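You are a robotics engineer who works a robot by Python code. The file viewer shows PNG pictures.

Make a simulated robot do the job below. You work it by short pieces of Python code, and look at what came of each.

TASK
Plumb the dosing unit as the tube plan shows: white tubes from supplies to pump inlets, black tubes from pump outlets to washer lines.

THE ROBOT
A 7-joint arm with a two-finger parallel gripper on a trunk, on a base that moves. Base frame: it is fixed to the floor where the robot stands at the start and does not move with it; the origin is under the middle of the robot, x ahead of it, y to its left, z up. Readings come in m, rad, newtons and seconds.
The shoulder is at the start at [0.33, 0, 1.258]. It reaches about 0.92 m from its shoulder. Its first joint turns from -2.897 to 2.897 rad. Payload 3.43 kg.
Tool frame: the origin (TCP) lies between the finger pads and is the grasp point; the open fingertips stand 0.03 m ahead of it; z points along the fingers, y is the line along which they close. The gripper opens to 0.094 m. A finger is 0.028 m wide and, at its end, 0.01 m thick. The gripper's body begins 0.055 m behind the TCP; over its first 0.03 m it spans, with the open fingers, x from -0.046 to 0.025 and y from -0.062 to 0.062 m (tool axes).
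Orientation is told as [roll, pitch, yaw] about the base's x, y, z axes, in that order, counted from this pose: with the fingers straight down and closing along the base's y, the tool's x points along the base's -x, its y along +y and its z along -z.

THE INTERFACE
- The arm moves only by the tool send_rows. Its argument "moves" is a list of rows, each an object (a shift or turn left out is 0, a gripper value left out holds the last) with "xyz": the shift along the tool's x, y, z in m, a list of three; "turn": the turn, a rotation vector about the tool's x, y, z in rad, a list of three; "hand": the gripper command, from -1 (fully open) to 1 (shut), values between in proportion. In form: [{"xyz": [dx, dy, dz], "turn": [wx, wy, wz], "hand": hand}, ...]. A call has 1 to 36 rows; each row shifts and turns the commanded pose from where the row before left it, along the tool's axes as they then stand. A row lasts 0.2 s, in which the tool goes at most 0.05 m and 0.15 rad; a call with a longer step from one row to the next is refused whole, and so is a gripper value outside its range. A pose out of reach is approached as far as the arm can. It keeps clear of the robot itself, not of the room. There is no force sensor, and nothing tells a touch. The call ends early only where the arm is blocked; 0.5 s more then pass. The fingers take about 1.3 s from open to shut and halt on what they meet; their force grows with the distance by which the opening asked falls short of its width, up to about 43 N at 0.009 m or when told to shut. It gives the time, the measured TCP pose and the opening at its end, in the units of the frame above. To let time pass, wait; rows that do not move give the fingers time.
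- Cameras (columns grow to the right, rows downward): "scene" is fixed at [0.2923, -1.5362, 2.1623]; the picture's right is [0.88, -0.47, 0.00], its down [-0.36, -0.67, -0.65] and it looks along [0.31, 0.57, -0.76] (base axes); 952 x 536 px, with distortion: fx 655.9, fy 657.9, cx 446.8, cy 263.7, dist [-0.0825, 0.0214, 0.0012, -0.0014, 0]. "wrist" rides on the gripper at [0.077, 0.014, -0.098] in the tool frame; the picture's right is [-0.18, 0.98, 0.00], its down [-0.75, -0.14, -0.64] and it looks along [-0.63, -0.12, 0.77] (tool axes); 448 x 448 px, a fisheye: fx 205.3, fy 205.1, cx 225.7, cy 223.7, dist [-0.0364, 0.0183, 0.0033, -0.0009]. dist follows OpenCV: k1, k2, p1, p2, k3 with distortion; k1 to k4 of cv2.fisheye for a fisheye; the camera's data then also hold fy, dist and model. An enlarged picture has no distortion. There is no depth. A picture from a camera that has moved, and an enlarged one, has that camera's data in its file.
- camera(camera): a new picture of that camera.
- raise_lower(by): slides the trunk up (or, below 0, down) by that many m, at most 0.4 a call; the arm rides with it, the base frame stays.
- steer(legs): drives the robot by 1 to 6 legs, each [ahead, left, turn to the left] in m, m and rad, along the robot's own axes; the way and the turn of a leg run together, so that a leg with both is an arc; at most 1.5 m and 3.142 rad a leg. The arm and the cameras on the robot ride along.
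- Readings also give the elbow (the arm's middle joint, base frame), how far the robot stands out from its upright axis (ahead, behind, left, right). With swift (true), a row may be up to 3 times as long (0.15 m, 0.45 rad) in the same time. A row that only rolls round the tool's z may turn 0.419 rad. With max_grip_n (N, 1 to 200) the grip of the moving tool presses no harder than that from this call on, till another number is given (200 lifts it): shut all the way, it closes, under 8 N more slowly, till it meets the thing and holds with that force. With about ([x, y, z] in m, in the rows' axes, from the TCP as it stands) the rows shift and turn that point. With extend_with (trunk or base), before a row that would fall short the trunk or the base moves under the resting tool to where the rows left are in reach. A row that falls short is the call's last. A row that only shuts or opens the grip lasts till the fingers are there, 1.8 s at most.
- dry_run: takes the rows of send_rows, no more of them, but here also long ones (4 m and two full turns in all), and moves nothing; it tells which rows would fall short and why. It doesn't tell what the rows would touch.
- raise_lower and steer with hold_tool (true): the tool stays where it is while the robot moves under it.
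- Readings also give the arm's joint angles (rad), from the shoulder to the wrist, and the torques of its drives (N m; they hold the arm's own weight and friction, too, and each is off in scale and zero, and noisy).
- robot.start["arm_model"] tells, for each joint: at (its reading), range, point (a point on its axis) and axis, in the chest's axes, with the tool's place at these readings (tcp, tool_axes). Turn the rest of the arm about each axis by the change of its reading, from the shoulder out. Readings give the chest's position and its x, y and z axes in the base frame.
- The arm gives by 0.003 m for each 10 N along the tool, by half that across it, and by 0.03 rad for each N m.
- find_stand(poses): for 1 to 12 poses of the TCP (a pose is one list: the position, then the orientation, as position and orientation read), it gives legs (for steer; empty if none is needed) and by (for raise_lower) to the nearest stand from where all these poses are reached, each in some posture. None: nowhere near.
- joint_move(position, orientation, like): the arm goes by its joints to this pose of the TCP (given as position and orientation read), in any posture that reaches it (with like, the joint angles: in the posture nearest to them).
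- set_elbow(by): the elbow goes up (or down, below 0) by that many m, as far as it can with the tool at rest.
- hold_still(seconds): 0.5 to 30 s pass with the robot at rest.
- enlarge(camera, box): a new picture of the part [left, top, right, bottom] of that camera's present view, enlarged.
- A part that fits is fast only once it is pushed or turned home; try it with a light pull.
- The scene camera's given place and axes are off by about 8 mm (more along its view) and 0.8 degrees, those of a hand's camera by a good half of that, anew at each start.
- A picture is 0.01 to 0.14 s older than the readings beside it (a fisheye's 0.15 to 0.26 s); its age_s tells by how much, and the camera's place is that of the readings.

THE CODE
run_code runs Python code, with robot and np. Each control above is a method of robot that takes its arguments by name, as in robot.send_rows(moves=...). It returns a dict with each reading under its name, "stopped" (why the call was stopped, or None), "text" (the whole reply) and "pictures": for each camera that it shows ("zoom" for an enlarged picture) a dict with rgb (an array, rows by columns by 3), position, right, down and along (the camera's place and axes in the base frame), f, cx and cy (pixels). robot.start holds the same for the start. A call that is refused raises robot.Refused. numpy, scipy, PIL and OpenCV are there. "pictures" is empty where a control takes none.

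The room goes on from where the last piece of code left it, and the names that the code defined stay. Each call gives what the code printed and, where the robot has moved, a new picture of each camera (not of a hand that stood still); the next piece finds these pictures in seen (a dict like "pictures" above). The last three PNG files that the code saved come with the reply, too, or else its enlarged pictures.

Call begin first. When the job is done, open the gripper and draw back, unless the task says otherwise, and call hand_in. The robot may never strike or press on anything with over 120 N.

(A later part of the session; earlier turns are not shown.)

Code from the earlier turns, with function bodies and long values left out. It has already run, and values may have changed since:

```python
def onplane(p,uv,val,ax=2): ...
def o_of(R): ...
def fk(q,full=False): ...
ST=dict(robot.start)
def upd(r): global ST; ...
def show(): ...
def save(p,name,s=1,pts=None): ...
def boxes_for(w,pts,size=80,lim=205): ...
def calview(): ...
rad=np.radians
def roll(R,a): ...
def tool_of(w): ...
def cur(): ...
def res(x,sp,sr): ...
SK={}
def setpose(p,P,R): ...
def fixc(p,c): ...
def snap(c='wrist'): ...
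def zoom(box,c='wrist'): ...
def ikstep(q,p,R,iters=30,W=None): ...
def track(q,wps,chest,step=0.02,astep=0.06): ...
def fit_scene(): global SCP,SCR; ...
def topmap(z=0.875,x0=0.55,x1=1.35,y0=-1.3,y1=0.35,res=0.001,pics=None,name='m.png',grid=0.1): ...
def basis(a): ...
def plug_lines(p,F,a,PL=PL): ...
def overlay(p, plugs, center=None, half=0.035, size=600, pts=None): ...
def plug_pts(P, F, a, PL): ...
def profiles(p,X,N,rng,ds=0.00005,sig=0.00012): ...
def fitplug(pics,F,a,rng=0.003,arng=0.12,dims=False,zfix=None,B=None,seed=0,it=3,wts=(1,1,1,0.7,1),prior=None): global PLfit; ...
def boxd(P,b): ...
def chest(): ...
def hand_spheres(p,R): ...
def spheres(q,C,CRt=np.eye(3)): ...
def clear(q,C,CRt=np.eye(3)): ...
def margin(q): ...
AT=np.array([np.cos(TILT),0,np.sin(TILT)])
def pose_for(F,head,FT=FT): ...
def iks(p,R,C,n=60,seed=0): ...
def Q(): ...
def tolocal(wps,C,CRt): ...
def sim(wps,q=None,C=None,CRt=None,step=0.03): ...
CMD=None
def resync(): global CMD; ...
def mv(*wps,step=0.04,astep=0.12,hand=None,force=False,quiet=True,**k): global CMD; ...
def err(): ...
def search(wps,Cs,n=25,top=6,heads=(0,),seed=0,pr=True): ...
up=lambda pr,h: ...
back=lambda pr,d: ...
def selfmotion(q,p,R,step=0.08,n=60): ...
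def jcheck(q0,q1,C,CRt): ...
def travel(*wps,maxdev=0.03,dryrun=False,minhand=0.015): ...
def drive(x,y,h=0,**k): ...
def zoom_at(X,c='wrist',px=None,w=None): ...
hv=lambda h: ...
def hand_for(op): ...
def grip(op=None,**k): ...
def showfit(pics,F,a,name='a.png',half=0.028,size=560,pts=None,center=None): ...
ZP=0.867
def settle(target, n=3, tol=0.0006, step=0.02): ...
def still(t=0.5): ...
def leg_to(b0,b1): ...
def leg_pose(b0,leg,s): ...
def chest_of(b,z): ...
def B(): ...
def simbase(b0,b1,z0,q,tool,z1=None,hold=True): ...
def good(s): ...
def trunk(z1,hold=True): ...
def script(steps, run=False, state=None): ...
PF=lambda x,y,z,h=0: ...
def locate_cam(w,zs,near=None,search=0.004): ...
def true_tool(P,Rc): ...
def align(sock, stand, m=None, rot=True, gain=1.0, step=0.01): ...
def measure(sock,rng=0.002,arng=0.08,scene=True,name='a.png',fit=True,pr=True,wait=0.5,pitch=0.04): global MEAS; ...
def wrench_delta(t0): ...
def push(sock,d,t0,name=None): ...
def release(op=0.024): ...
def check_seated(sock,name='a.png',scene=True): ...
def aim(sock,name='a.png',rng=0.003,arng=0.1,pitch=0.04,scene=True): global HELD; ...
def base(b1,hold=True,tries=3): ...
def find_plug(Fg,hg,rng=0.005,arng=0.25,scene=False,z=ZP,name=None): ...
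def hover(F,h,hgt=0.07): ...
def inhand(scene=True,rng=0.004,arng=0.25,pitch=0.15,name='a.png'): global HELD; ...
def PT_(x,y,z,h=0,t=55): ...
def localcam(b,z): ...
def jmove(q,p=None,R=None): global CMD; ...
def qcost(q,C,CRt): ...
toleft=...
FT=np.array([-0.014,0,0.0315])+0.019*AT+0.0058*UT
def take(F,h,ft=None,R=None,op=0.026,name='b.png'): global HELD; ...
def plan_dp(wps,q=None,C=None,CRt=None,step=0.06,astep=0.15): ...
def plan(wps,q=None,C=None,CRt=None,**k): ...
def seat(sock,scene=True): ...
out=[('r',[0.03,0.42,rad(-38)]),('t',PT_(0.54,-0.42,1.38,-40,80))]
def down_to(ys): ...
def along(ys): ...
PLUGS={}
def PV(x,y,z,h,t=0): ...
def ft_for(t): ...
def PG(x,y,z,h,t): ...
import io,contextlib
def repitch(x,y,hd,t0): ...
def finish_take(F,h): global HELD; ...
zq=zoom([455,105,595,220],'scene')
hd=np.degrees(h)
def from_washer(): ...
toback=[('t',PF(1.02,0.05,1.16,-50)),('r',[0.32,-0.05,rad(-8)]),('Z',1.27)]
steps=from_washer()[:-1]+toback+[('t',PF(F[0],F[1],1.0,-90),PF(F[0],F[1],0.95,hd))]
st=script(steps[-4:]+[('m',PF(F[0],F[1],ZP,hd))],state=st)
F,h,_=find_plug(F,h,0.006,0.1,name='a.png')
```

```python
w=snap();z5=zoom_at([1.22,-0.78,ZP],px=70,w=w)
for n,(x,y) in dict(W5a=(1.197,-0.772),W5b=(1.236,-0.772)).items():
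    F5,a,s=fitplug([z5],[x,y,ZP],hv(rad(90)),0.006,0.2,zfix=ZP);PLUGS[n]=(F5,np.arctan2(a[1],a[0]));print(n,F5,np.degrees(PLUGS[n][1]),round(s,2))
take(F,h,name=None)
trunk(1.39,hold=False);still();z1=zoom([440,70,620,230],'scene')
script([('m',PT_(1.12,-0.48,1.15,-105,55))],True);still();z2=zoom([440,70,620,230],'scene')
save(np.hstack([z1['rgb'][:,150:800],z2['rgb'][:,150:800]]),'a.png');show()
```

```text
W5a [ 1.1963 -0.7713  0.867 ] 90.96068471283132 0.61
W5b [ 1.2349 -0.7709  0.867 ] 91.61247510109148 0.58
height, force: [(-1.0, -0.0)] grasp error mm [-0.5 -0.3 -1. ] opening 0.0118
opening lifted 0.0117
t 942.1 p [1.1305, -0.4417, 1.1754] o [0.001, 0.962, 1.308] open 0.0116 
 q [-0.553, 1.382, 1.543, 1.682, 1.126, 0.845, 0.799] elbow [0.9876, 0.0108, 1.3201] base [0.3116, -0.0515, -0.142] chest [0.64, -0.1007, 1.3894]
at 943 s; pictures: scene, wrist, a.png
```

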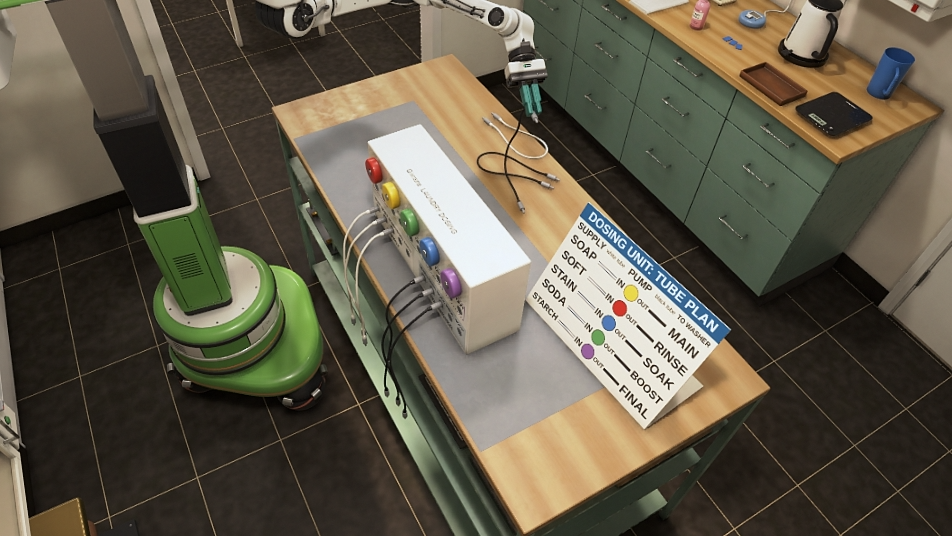

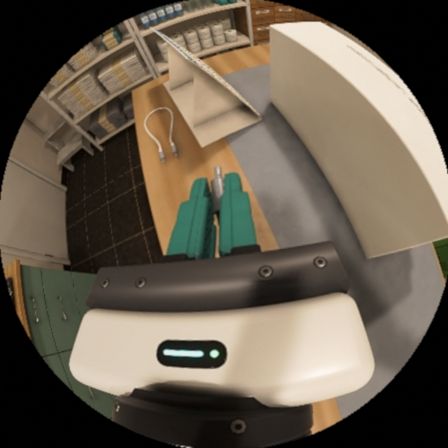

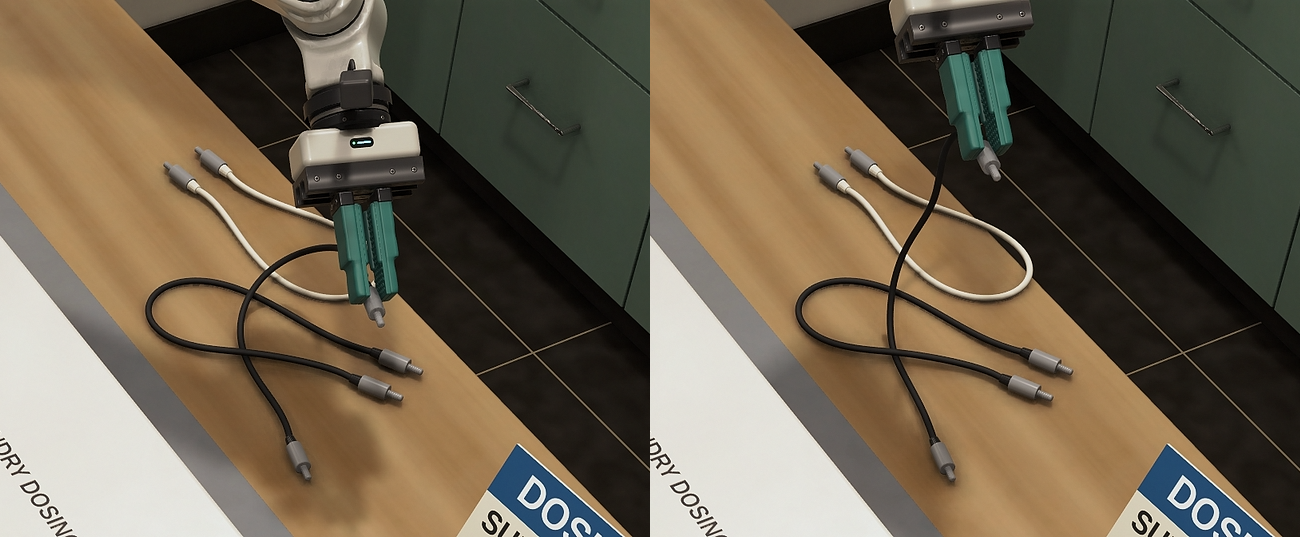

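```python
still(3);print(ST['opening'])
w=snap();p,R=tool_of(w);zz=zoom_at(p+R@FT,px=76,w=w);zs_=zoom_at(p+R@FT,'scene',100)
tips=[p+R@np.array([x,y,0.0315]) for x in (-0.014,0.014) for y in (-0.006,0.006,-0.016,0.016)]
showfit([zz,zs_],p+R@FT,R@AT,half=0.03,size=620,pts=tips)
```

```text
0.0116
at 950 s; pictures: scene, wrist, a.png
```

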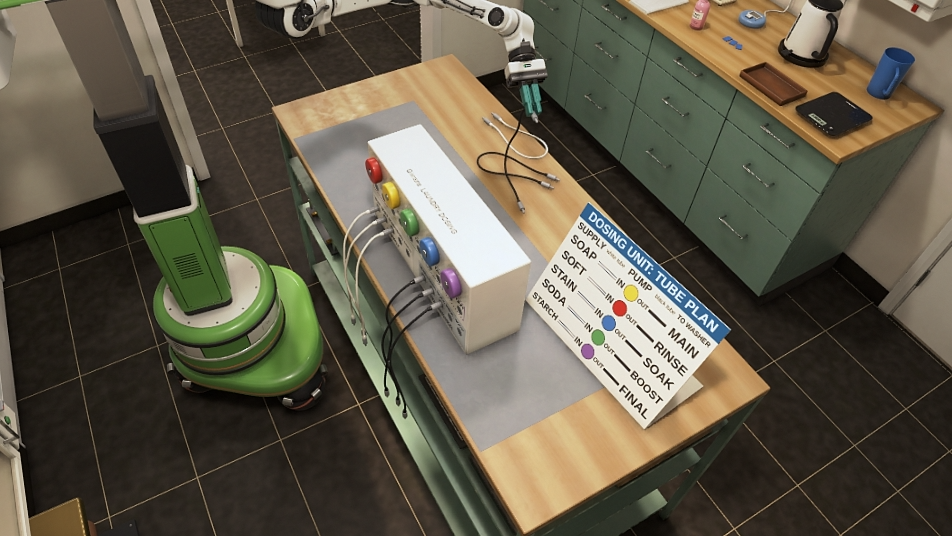

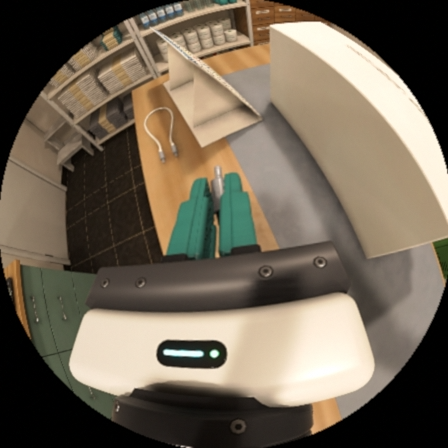

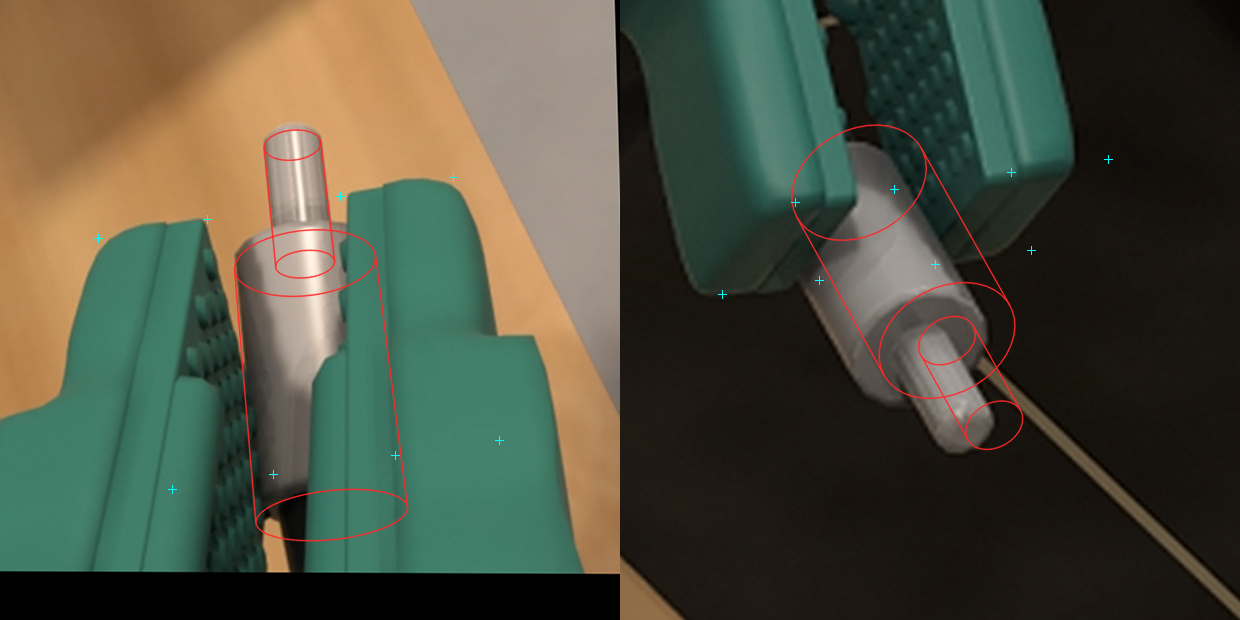

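```python
mv(PT_(1.12,-0.46,1.27,-105,60),step=0.01);still();z1=zoom([440,70,620,230],'scene')
print(sim([PT_(1.12,-0.46,1.37,-105,65)])[0])
mv(PT_(1.12,-0.46,1.37,-105,65),step=0.008);still(1);z2=zoom([440,70,620,230],'scene')
save(np.hstack([z1['rgb'][:,150:800],z2['rgb'][:,150:800]]),'a.png');show()
```

```text
{'ok': np.True_, 'margin': 0.612, 'arm': 0.291, 'hand': 0.267, 'jump': 0.04, 'q': array([-0.6046,  1.5525,  1.2154,  1.6905,  0.883 ,  0.9835,  0.6904])}
t 957.6 p [1.1304, -0.4182, 1.3888] o [0.005, 1.133, 1.317] open 0.0116 
 q [-0.613, 1.543, 1.216, 1.7, 0.89, 0.984, 0.689] elbow [0.9848, 0.0361, 1.3952] base [0.3116, -0.0516, -0.142] chest [0.6407, -0.1019, 1.3933]
at 958 s; pictures: scene, wrist, a.png
```

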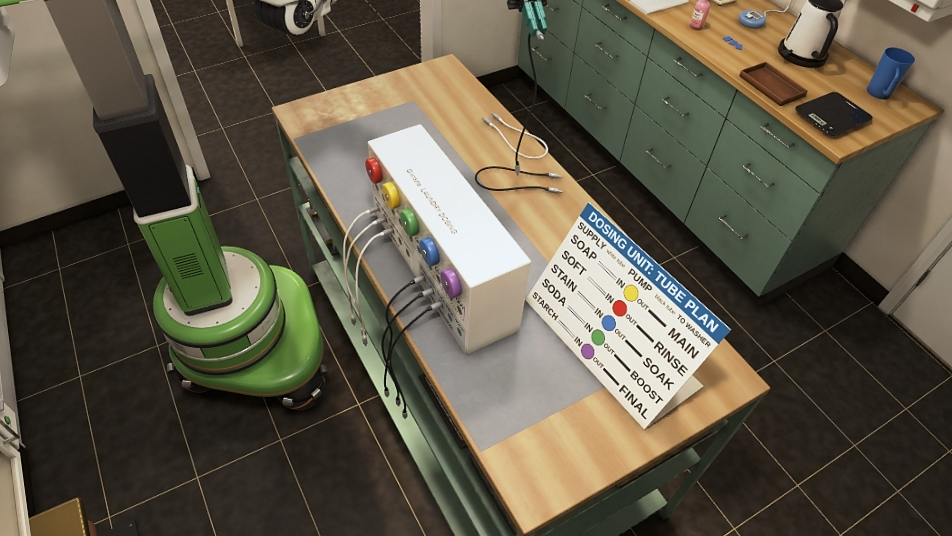

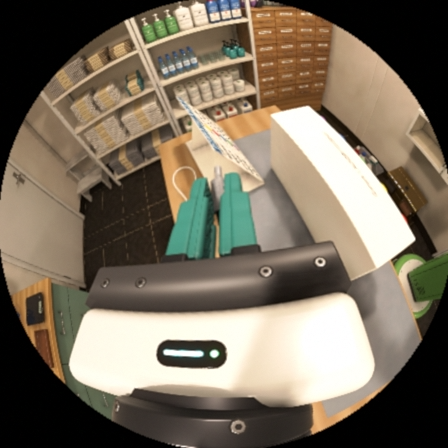

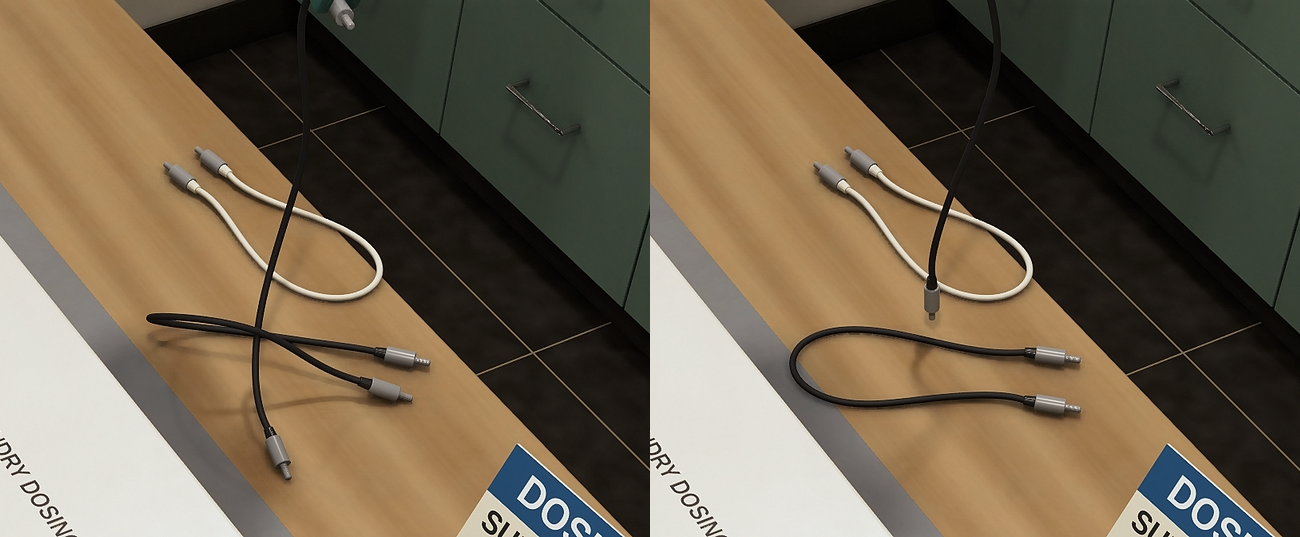

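```python
ys=SK['FINAL'][1]
steps=[('m',PT_(1.1,-0.44,1.41,-100,70)),('r',[0.25,0.42,rad(-15)]),('t',PT_(1.0,-0.1,1.40,-55,80))]
script(steps,True);still(4);script(out,True);still(8);show()
```

```text
no plan [ 0.9751 -0.0645  1.406 ]
no plan [ 0.5068 -0.3921  1.386 ]
t 975.1 p [1.1304, -0.4182, 1.3888] o [0.005, 1.133, 1.317] open 0.0116 
 q [-0.613, 1.543, 1.216, 1.7, 0.89, 0.984, 0.689] elbow [0.9848, 0.0361, 1.3952] base [0.3116, -0.0516, -0.142] chest [0.6407, -0.1019, 1.3933]
at 975 s; pictures: scene, wrist
```

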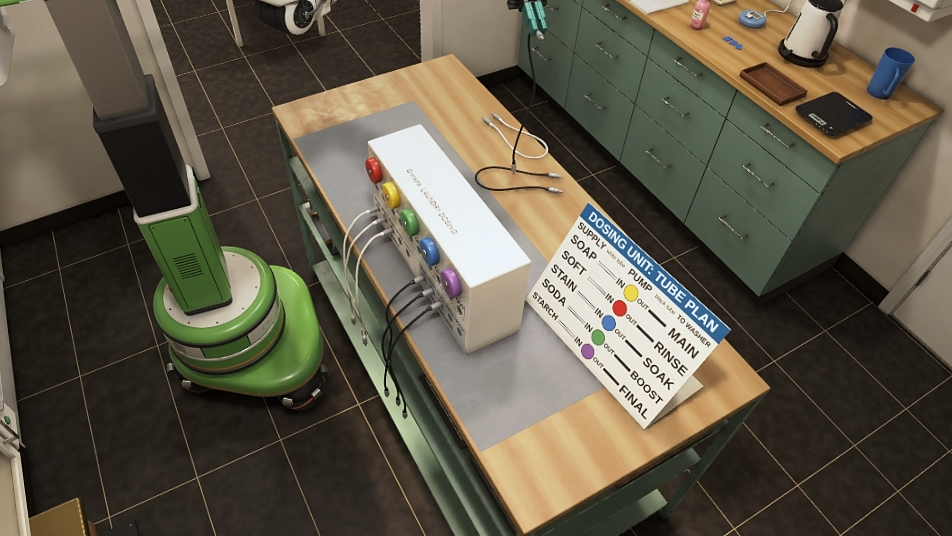

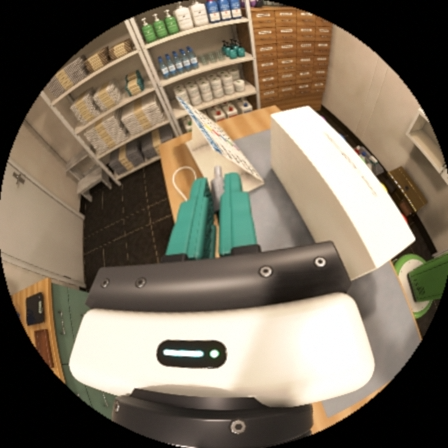

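```python
_script=script
def script(steps,run=False,state=None):
    r=_script(steps,run,state)
    if r is None and run: raise RuntimeError('no plan')
    return r
def jto(pose,seed,run=True,minc=0.03):
    C,CRt=chest();pl=tolocal([pose],C,CRt)[0];q,e=ikstep(np.array(seed,float),*pl,100);assert e<1e-3
    sm=selfmotion(q,*pl,0.1,15);q=sm[np.argmin([qcost(a,C,CRt) for a in sm])];cl,dev=jcheck(Q(),q,C,CRt)
    zs=[fk(a)[0][2]+C[2] for a in np.linspace(Q(),q,20)];print('to',np.round(q,2),'clear',np.round(cl,3),'dev',round(dev,3),'z',round(min(zs),3),round(max(zs),3))
    if run:
        assert min(cl)>minc and dev<0.15;jmove(q,*pose)
    return q
script(steps[:2],True);still(2)
jto(PT_(1.0,-0.1,1.40,-55,80),[-0.56,1.33,1.09,2.12,-0.64,-1.06,2.33]);still(4);script(out,True);still(8);show()
```

```text
to [-0.54  1.38  1.13  2.15 -0.59 -1.08  2.23] clear [0.435 0.377] dev 0.127 z 1.406 1.537
joint move refused, by rows instead [-0.54  1.38  1.13  2.15 -0.59 -1.08  2.23]
Traceback (most recent call last):
  File "code113", line 15, in <module>
    jto(PT_(1.0,-0.1,1.40,-55,80),[-0.56,1.33,1.09,2.12,-0.64,-1.06,2.33]);still(4);script(out,True);still(8);show()
    ~~~^^^^^^^^^^^^^^^^^^^^^^^^^^^^^^^^^^^^^^^^^^^^^^^^^^^^^^^^^^^^^^^^^^^
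  File "code113", line 12, in jto
    assert min(cl)>minc and dev<0.15;jmove(q,*pose)
                                     ~~~~~^^^^^^^^^
  File "code63", line 8, in jmove
    print('joint move refused, by rows instead',np.round(q,2));mv((p,R));return
                                                               ~~^^^^^^^
  File "code22", line 20, in mv
    if not force and (not s['ok'] or s['margin']<0.03 or s['arm']<0.015 or s['hand']<0.004 or s['jump']>0.6): raise RuntimeError('unsafe path %s'%s)
                                                                                                              ^^^^^^^^^^^^^^^^^^^^^^^^^^^^^^^^^^^^^^
RuntimeError: unsafe path {'ok': np.False_, 'margin': 0.028, 'arm': 0.365, 'hand': 0.369, 'jump': 0.76, 'q': array([-0.6462,  1.1891,  1.5059,  2.347 ,  2.8342,  1.1805, -1.0735])}
at 983 s; pictures: scene, wrist
```

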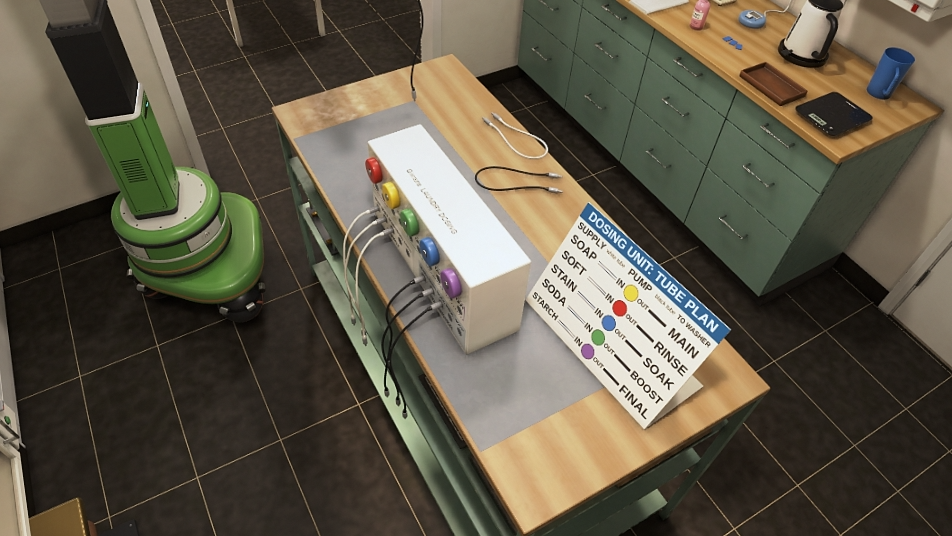

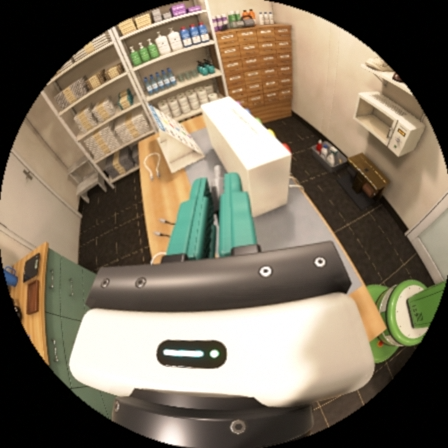

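```python
def jsteps(qt,n=4):
    global CMD
    C,CRt=chest();q0=Q();cl,dev=jcheck(q0,qt,C,CRt);print('clear',cl,dev);assert min(cl)>0.03
    for q in np.linspace(q0,qt,n+1)[1:]:
        p,R=fk(q);p=CRt@p+C;R=CRt@R
        r=upd(robot.joint_move(position=[float(a) for a in p],orientation=[float(a) for a in o_of(R)],like=[float(a) for a in q]));CMD=(p,R);print(np.round(q,2),np.round(Q(),2))
        if r.get('stopped'): resync();raise RuntimeError(r['text'])
jsteps(np.array([-0.63,1.665,1.316,2.138,-0.578,-0.906,1.929]));show()
```

```text
clear [0.4581 0.3842] 0.11142802150281768
[-0.71  1.58  1.22  1.94  0.52  0.4   0.91] [-0.72  1.62  1.24  1.92  0.4   0.4   1.  ]
[-0.68  1.61  1.25  2.01  0.16 -0.03  1.25] [-0.69  1.6   1.27  2.05  0.35 -0.08  1.07]
[-0.66  1.64  1.28  2.07 -0.21 -0.47  1.59] [-0.67  1.85  1.44  2.15  0.13 -0.57  1.08]
[-0.63  1.66  1.32  2.14 -0.58 -0.91  1.93] [-0.63  1.66  1.34  2.15 -0.55 -0.9   1.9 ]
t 993.6 p [0.989, -0.0534, 1.4038] o [-0.028, 1.396, 2.152] open 0.0116 
 q [-0.634, 1.663, 1.337, 2.15, -0.552, -0.902, 1.904] elbow [0.9349, 0.4383, 1.4472] base [0.2592, 0.4275, -0.261] chest [0.5802, 0.341, 1.4025]
at 994 s; pictures: scene, wrist
```

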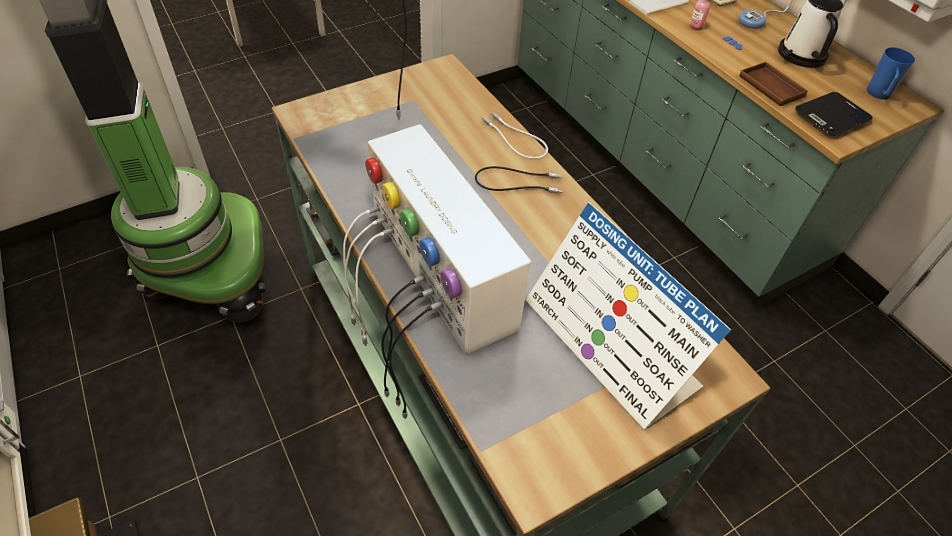

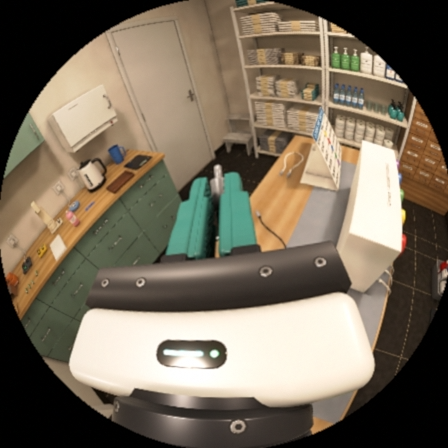

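```python
still(3);script(out,True);still(10);script(down_to(ys),True);script(along(ys),True);still(8);mv(PF(0.69,ys,0.917),step=0.006);aim('FINAL')
```

```text
posture differs [-0.099  1.614  1.363  1.803 -0.237 -1.723  1.744] [-0.0745  1.3642  1.1579  1.8506 -0.0105 -1.7496  1.9997]
base landed [ 0.0434  0.2887 -1.094 ] for [ 0.03    0.25   -1.2566] [-0.857  1.45   1.765  1.857 -0.485 -1.726  1.272] cut short: leg 1
rings 6 0.31 corr [-0.1  2.2 -0.1] | tip-sock [-21.57   1.38   3.52] axis [1.    0.004 0.027] sc 0.54 | held [ 3.4  0.4 43.8] [ 0.596 -0.002  0.803]
rings 6 0.42 corr [0.5 1.  0.9] | tip-sock [-6.38  0.81  0.43] axis [1.    0.005 0.018] sc 0.55 | held [ 3.3  0.5 43.6] [ 0.608 -0.002  0.794]
at 1062 s; pictures: scene, wrist, a.png
```

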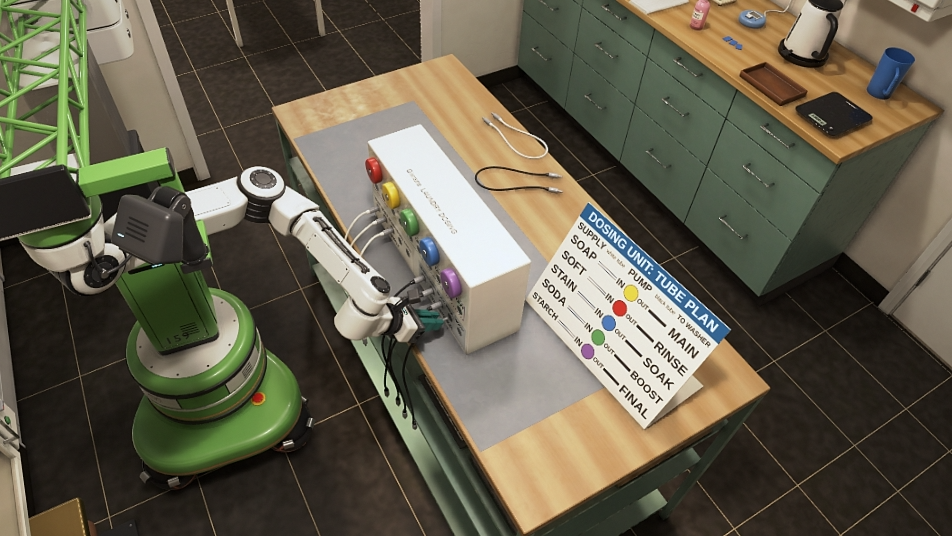

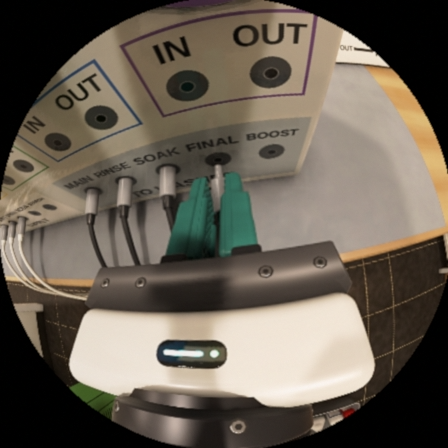

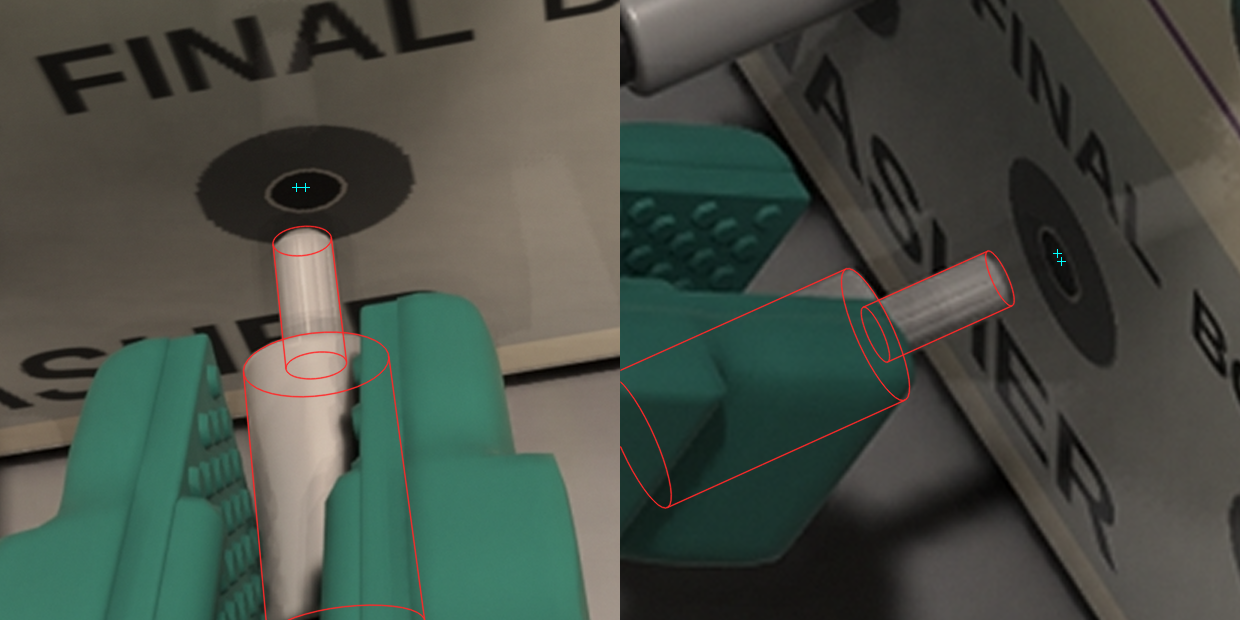

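```python
seat('FINAL')
zq=zoom([465,135,575,215],'scene');S=snap('scene')
F=onplane(S,(557.5,190.5),ZP);a=F-onplane(S,(548,189.5),ZP);F,a,s=fitplug([zq],F,a,0.006,0.3,zfix=ZP);h=np.arctan2(a[1],a[0]);hd=np.degrees(h);print(F,hd,s);showfit([zq],F,a)
steps=from_washer()[:-1]+toback+[('t',PF(F[0],F[1],0.95,hd))]
with contextlib.redirect_stdout(io.StringIO()): st=script(steps[:-4])
st=script(steps[-4:]+[('m',PF(F[0],F[1],ZP,hd))],state=st)
```

```text
aimed [-1.85  0.22  0.35] [ 1.    -0.005 -0.002] 3
0.7/-0N 1.9/1N 3.3/2N 6.9/3N 8.2/10N 9.0/13N 12.0/10N 13.5/11N 13.6/19N 13.6/3N 13.6/-2N
depth 13.6, after pull 13.6 OK side [-0.4 -0.1]
FINAL rings 9 body front - socket, mm [-0.07  0.04 -0.02] axis [ 1.    -0.006  0.005] 0.66
[ 1.2208 -0.4937  0.867 ] -45.30864417015891 0.5010460188790676
t  {'ok': True, 'margin': 0.228, 'arm': 0.178, 'hand': 0.184, 'jump': 0, 'q': array([-0.89,  1.18,  1.21,  2.19, -0.94, -1.24,  2.62])}
r  {'ok': True, 'margin': 0.377, 'arm': 0.179, 'hand': 0.151, 'jump': 0.0, 'bx': (np.float64(0.25), np.float64(0.32)), 'q': array([-0.89,  1.18,  1.21,  2.19, -0.94, -1.24,  2.62])}
Z  {'ok': True, 'margin': 0.377, 'arm': 0.159, 'hand': 0.134, 'jump': 0.0, 'bx': (np.float64(0.32), np.float64(0.32)), 'q': array([-0.89,  1.18,  1.21,  2.19, -0.94, -1.24,  2.62])}
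t  {'ok': True, 'margin': 0.42, 'arm': 0.111, 'hand': 0.106, 'jump': 0, 'q': array([-0.42,  1.31,  1.66,  1.54, -0.65, -0.69,  2.3 ])}
m  {'ok': np.True_, 'margin': 0.702, 'arm': 0.078, 'hand': 0.023, 'jump': 0.05, 'q': array([-0.39,  1.17,  1.71,  1.42, -0.51, -0.58,  2.29])}
at 1088 s; pictures: scene, wrist, b.png, a.png
```

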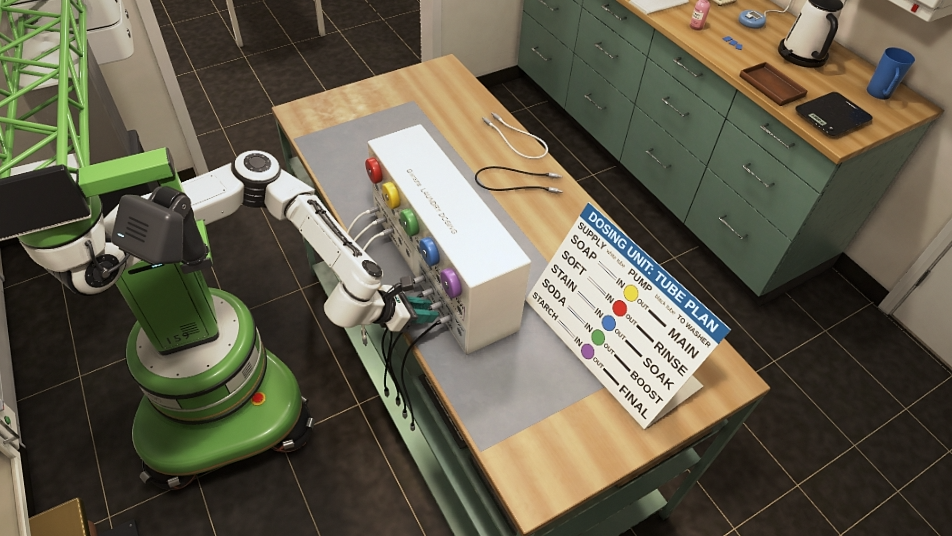

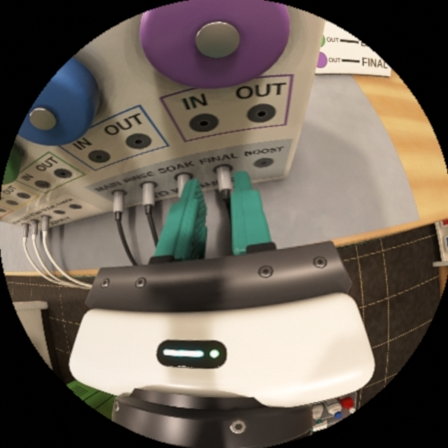

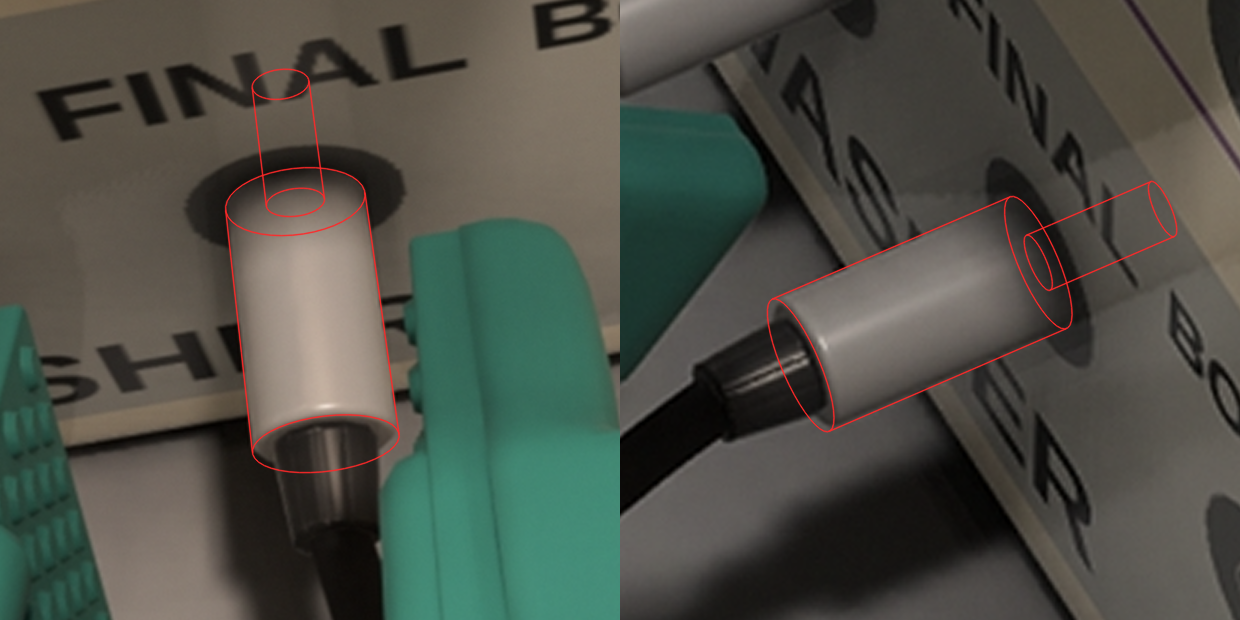

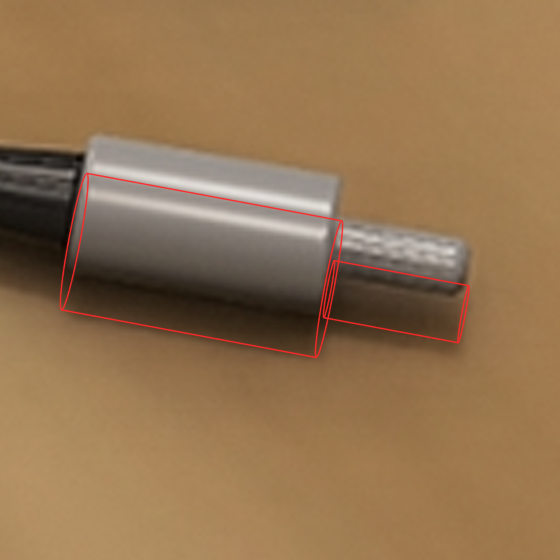

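```python
F=F+0.006*hv(h+np.pi/2)
grip(0.045);script(steps,True);show();F,h,_=find_plug(F,h,0.006,0.15,name='a.png')
```

```text
t 1120.8 p [1.1954, -0.4659, 0.9733] o [0.002, 0.962, 2.351] open 0.0453 
 q [-0.37, 1.335, 1.686, 1.543, -0.632, -0.689, 2.239] elbow [1.0096, -0.0352, 1.1799] base [0.324, -0.0422, -0.119] chest [0.6521, -0.0858, 1.2716]
plug [ 1.2277 -0.4903  0.867 ] heading -42.0 pitch 0.007 score 0.70
at 1121 s; pictures: scene, wrist, a.png
```

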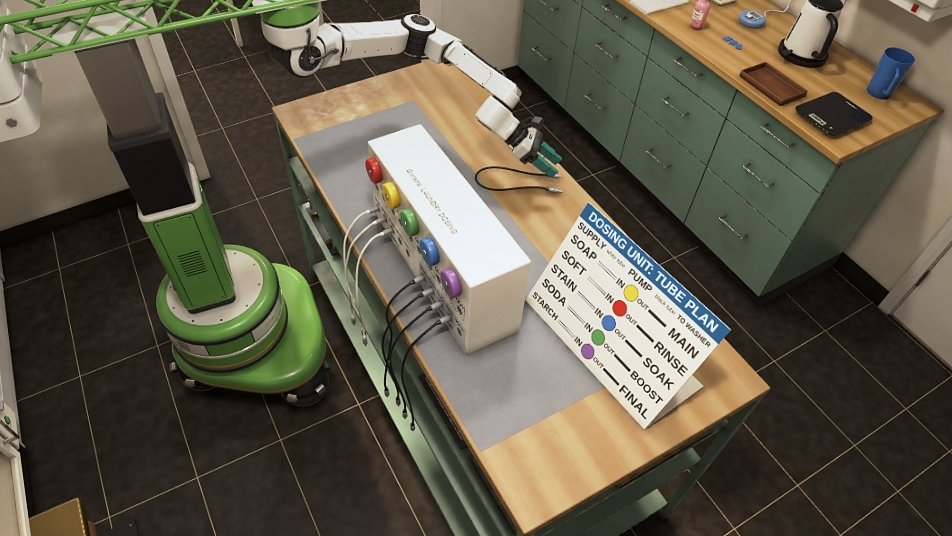

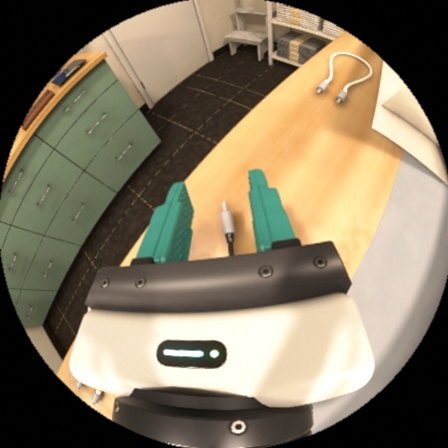

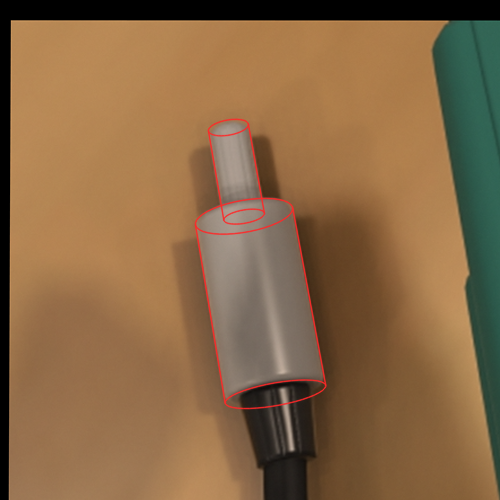

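```python
take(F,h,name=None);ys=SK['BOOST'][1]
steps=[('Z',1.39),('m',PT_(1.15,-0.5,1.2,-45,65),PT_(1.12,-0.52,1.41,-50,80)),('r',[0.25,0.42,rad(-15)])]
script(steps,True);still(3);show();script(out,True);still(8);show()
```

```text
height, force: [(-0.9, 0.9)] grasp error mm [-1.1  1.1 -1.4] opening 0.0117
opening lifted 0.0116
t 1142.7 p [0.9533, -0.1185, 1.4141] o [-0.025, 1.395, 2.12] open 0.0119 
 q [-0.428, 1.569, 1.225, 2.051, -0.59, -1.012, 2.066] elbow [0.9403, 0.3653, 1.4059] base [0.2464, 0.4186, -0.245] chest [0.5692, 0.3355, 1.3906]
posture differs [-0.093  1.765  1.482  1.789 -0.377 -1.684  1.595] [-0.0644  1.3692  1.1344  1.8656 -0.0161 -1.7693  2.0211]
t 1156.1 p [0.5058, -0.3906, 1.3854] o [-0.003, 1.397, 2.443] open 0.0119 
 q [-0.093, 1.763, 1.482, 1.789, -0.377, -1.684, 1.595] elbow [0.5714, -0.0144, 1.4613] base [0.0278, 0.4181, -0.666] chest [0.2878, 0.2141, 1.3882]
at 1156 s; pictures: scene, wrist
```

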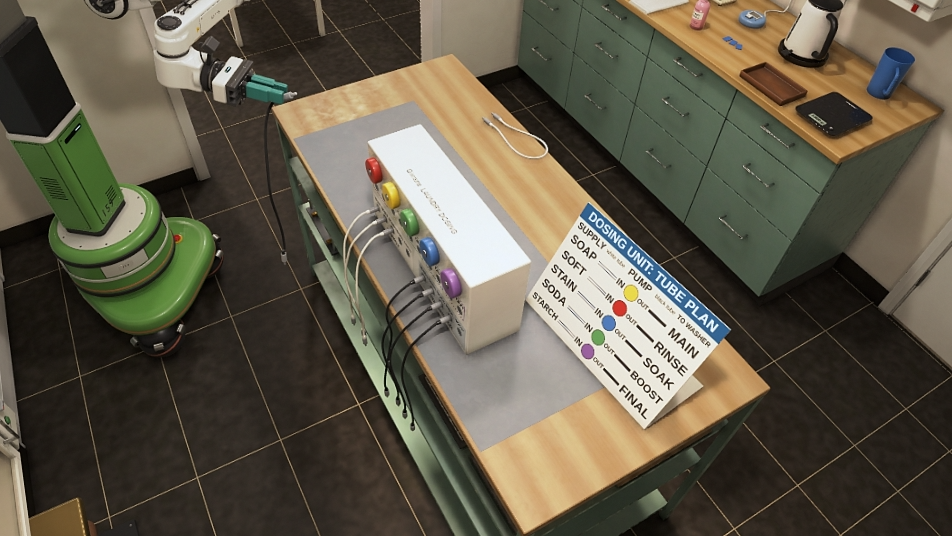

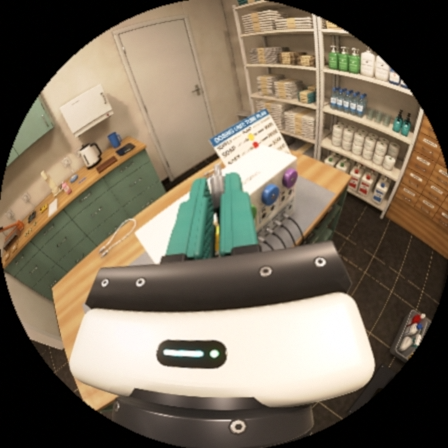

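```python
script(down_to(ys),True);script(along(ys),True);still(8);mv(PF(0.69,ys,0.917),step=0.006);aim('BOOST')
```

```text
base landed [ 0.042   0.2735 -1.155 ] for [ 0.03    0.25   -1.2566] [-0.993  1.438  1.772  1.901 -0.456 -1.7    1.299] cut short: leg 1
rings 6 0.19 corr [-1.7  2.5 -0.1] | tip-sock [-20.3    2.51   2.13] axis [1.    0.003 0.004] sc 0.54 | held [ 4.2 -0.1 44.7] [ 0.577 -0.003  0.816]
rings 5 0.27 corr [0.4 1.3 1.1] | tip-sock [-6.66  1.24  0.29] axis [1.    0.006 0.008] sc 0.57 | held [ 4.  -0.1 45. ] [ 0.581 -0.006  0.814]
at 1204 s; pictures: scene, wrist, a.png
```

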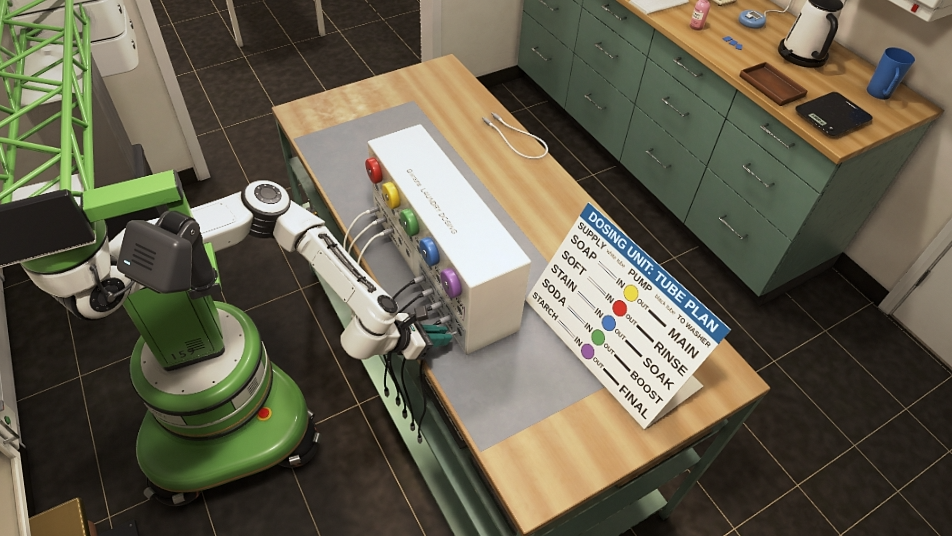

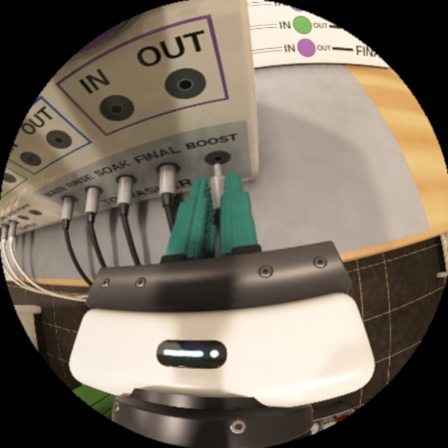

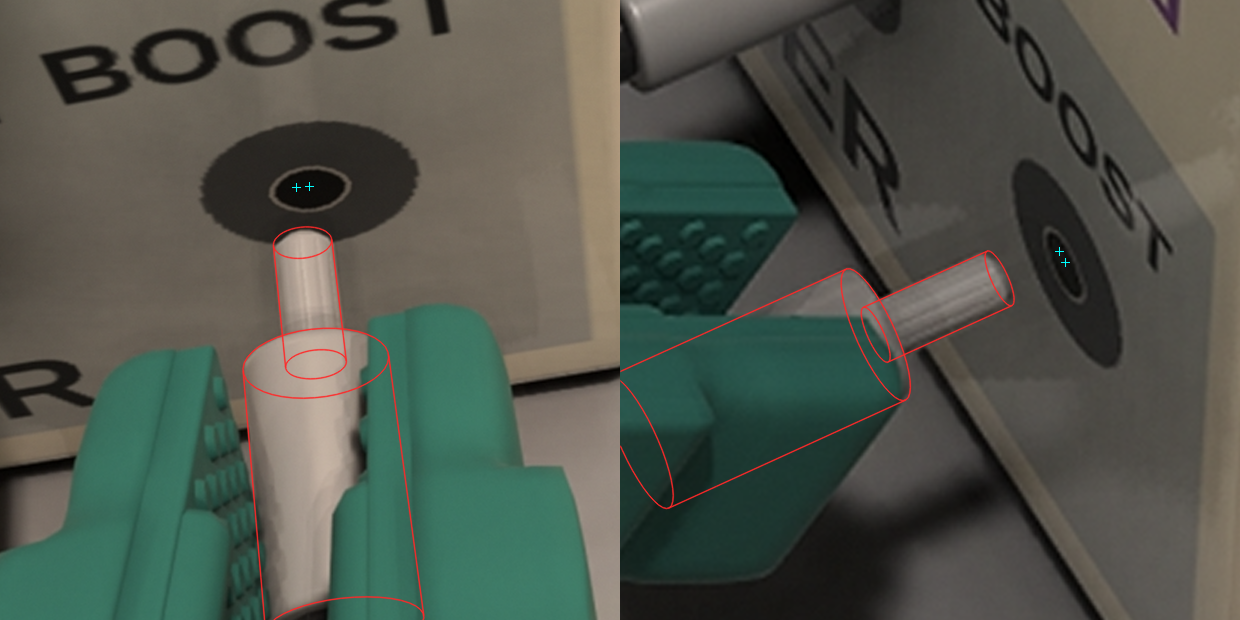

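```python
seat('BOOST')
F,h=PLUGS['W3a'];hd=np.degrees(h)
with contextlib.redirect_stdout(io.StringIO()): st0=script(from_washer()[:-1])
for bb in ([0.32,-0.15,0],[0.32,-0.28,rad(5)]):
    st=script([('t',PF(1.05,0.2,1.2,-20)),('r',bb),('Z',1.28),('t',PF(1.2,-0.2,1.1,40),PF(F[0],F[1],0.95,hd)),('m',PF(F[0],F[1],ZP,hd))],state=st0)
```

```text
aimed [-1.72 -0.45 -0.06] [ 1.    -0.002 -0.004] 0
1.0/2N 1.7/3N 3.8/5N 7.1/5N 7.8/8N 8.4/11N 9.2/14N 9.9/17N 13.4/14N 13.6/15N 13.7/3N 13.7/-1N
depth 13.6, after pull 13.7 OK side [-0.2 -0.3]
BOOST rings 6 body front - socket, mm [ 0.03 -0.15  0.14] axis [1.    0.001 0.004] 0.69
t  {'ok': True, 'margin': 0.088, 'arm': 0.178, 'hand': 0.184, 'jump': 0, 'q': array([-1.04,  1.15,  1.02,  2.36, -0.79, -1.66,  2.35])}
r  {'ok': True, 'margin': 0.206, 'arm': 0.196, 'hand': 0.221, 'jump': 0.0, 'bx': (np.float64(0.25), np.float64(0.32)), 'q': array([-1.04,  1.15,  1.02,  2.36, -0.79, -1.66,  2.35])}
Z  {'ok': True, 'margin': 0.206, 'arm': 0.18, 'hand': 0.206, 'jump': 0.0, 'bx': (np.float64(0.32), np.float64(0.32)), 'q': array([-1.04,  1.15,  1.02,  2.36, -0.79, -1.66,  2.35])}
t  {'ok': True, 'margin': 0.138, 'arm': 0.133, 'hand': 0.106, 'jump': 0, 'q': array([-0.11,  1.61,  2.28,  0.89, -1.45, -1.8 ,  0.69])}
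m  {'ok': np.True_, 'margin': 0.21, 'arm': 0.078, 'hand': 0.023, 'jump': 0.09, 'q': array([-0.04,  1.42,  2.31,  0.66, -1.41, -1.71,  0.73])}
t  {'ok': True, 'margin': 0.088, 'arm': 0.178, 'hand': 0.184, 'jump': 0, 'q': array([-1.04,  1.15,  1.02,  2.36, -0.79, -1.66,  2.35])}
r  {'ok': True, 'margin': 0.206, 'arm': 0.139, 'hand': 0.189, 'jump': 0.0, 'bx': (np.float64(0.24), np.float64(0.32)), 'q': array([-1.04,  1.15,  1.02,  2.36, -0.79, -1.66,  2.35])}
Z  {'ok': True, 'margin': 0.206, 'arm': 0.12, 'hand': 0.176, 'jump': 0.0, 'bx': (np.float64(0.32), np.float64(0.32)), 'q': array([-1.04,  1.15,  1.02,  2.36, -0.79, -1.66,  2.35])}
t  {'ok': True, 'margin': 0.128, 'arm': 0.113, 'hand': 0.106, 'jump': 0, 'q': array([-0.26,  1.6 ,  2.17,  1.01, -1.26, -1.78,  0.75])}
m  {'ok': np.True_, 'margin': 0.226, 'arm': 0.078, 'hand': 0.023, 'jump': 0.08, 'q': array([-0.19,  1.43,  2.2 ,  0.81, -1.2 , -1.68,  0.77])}
at 1225 s; pictures: scene, wrist, b.png
```

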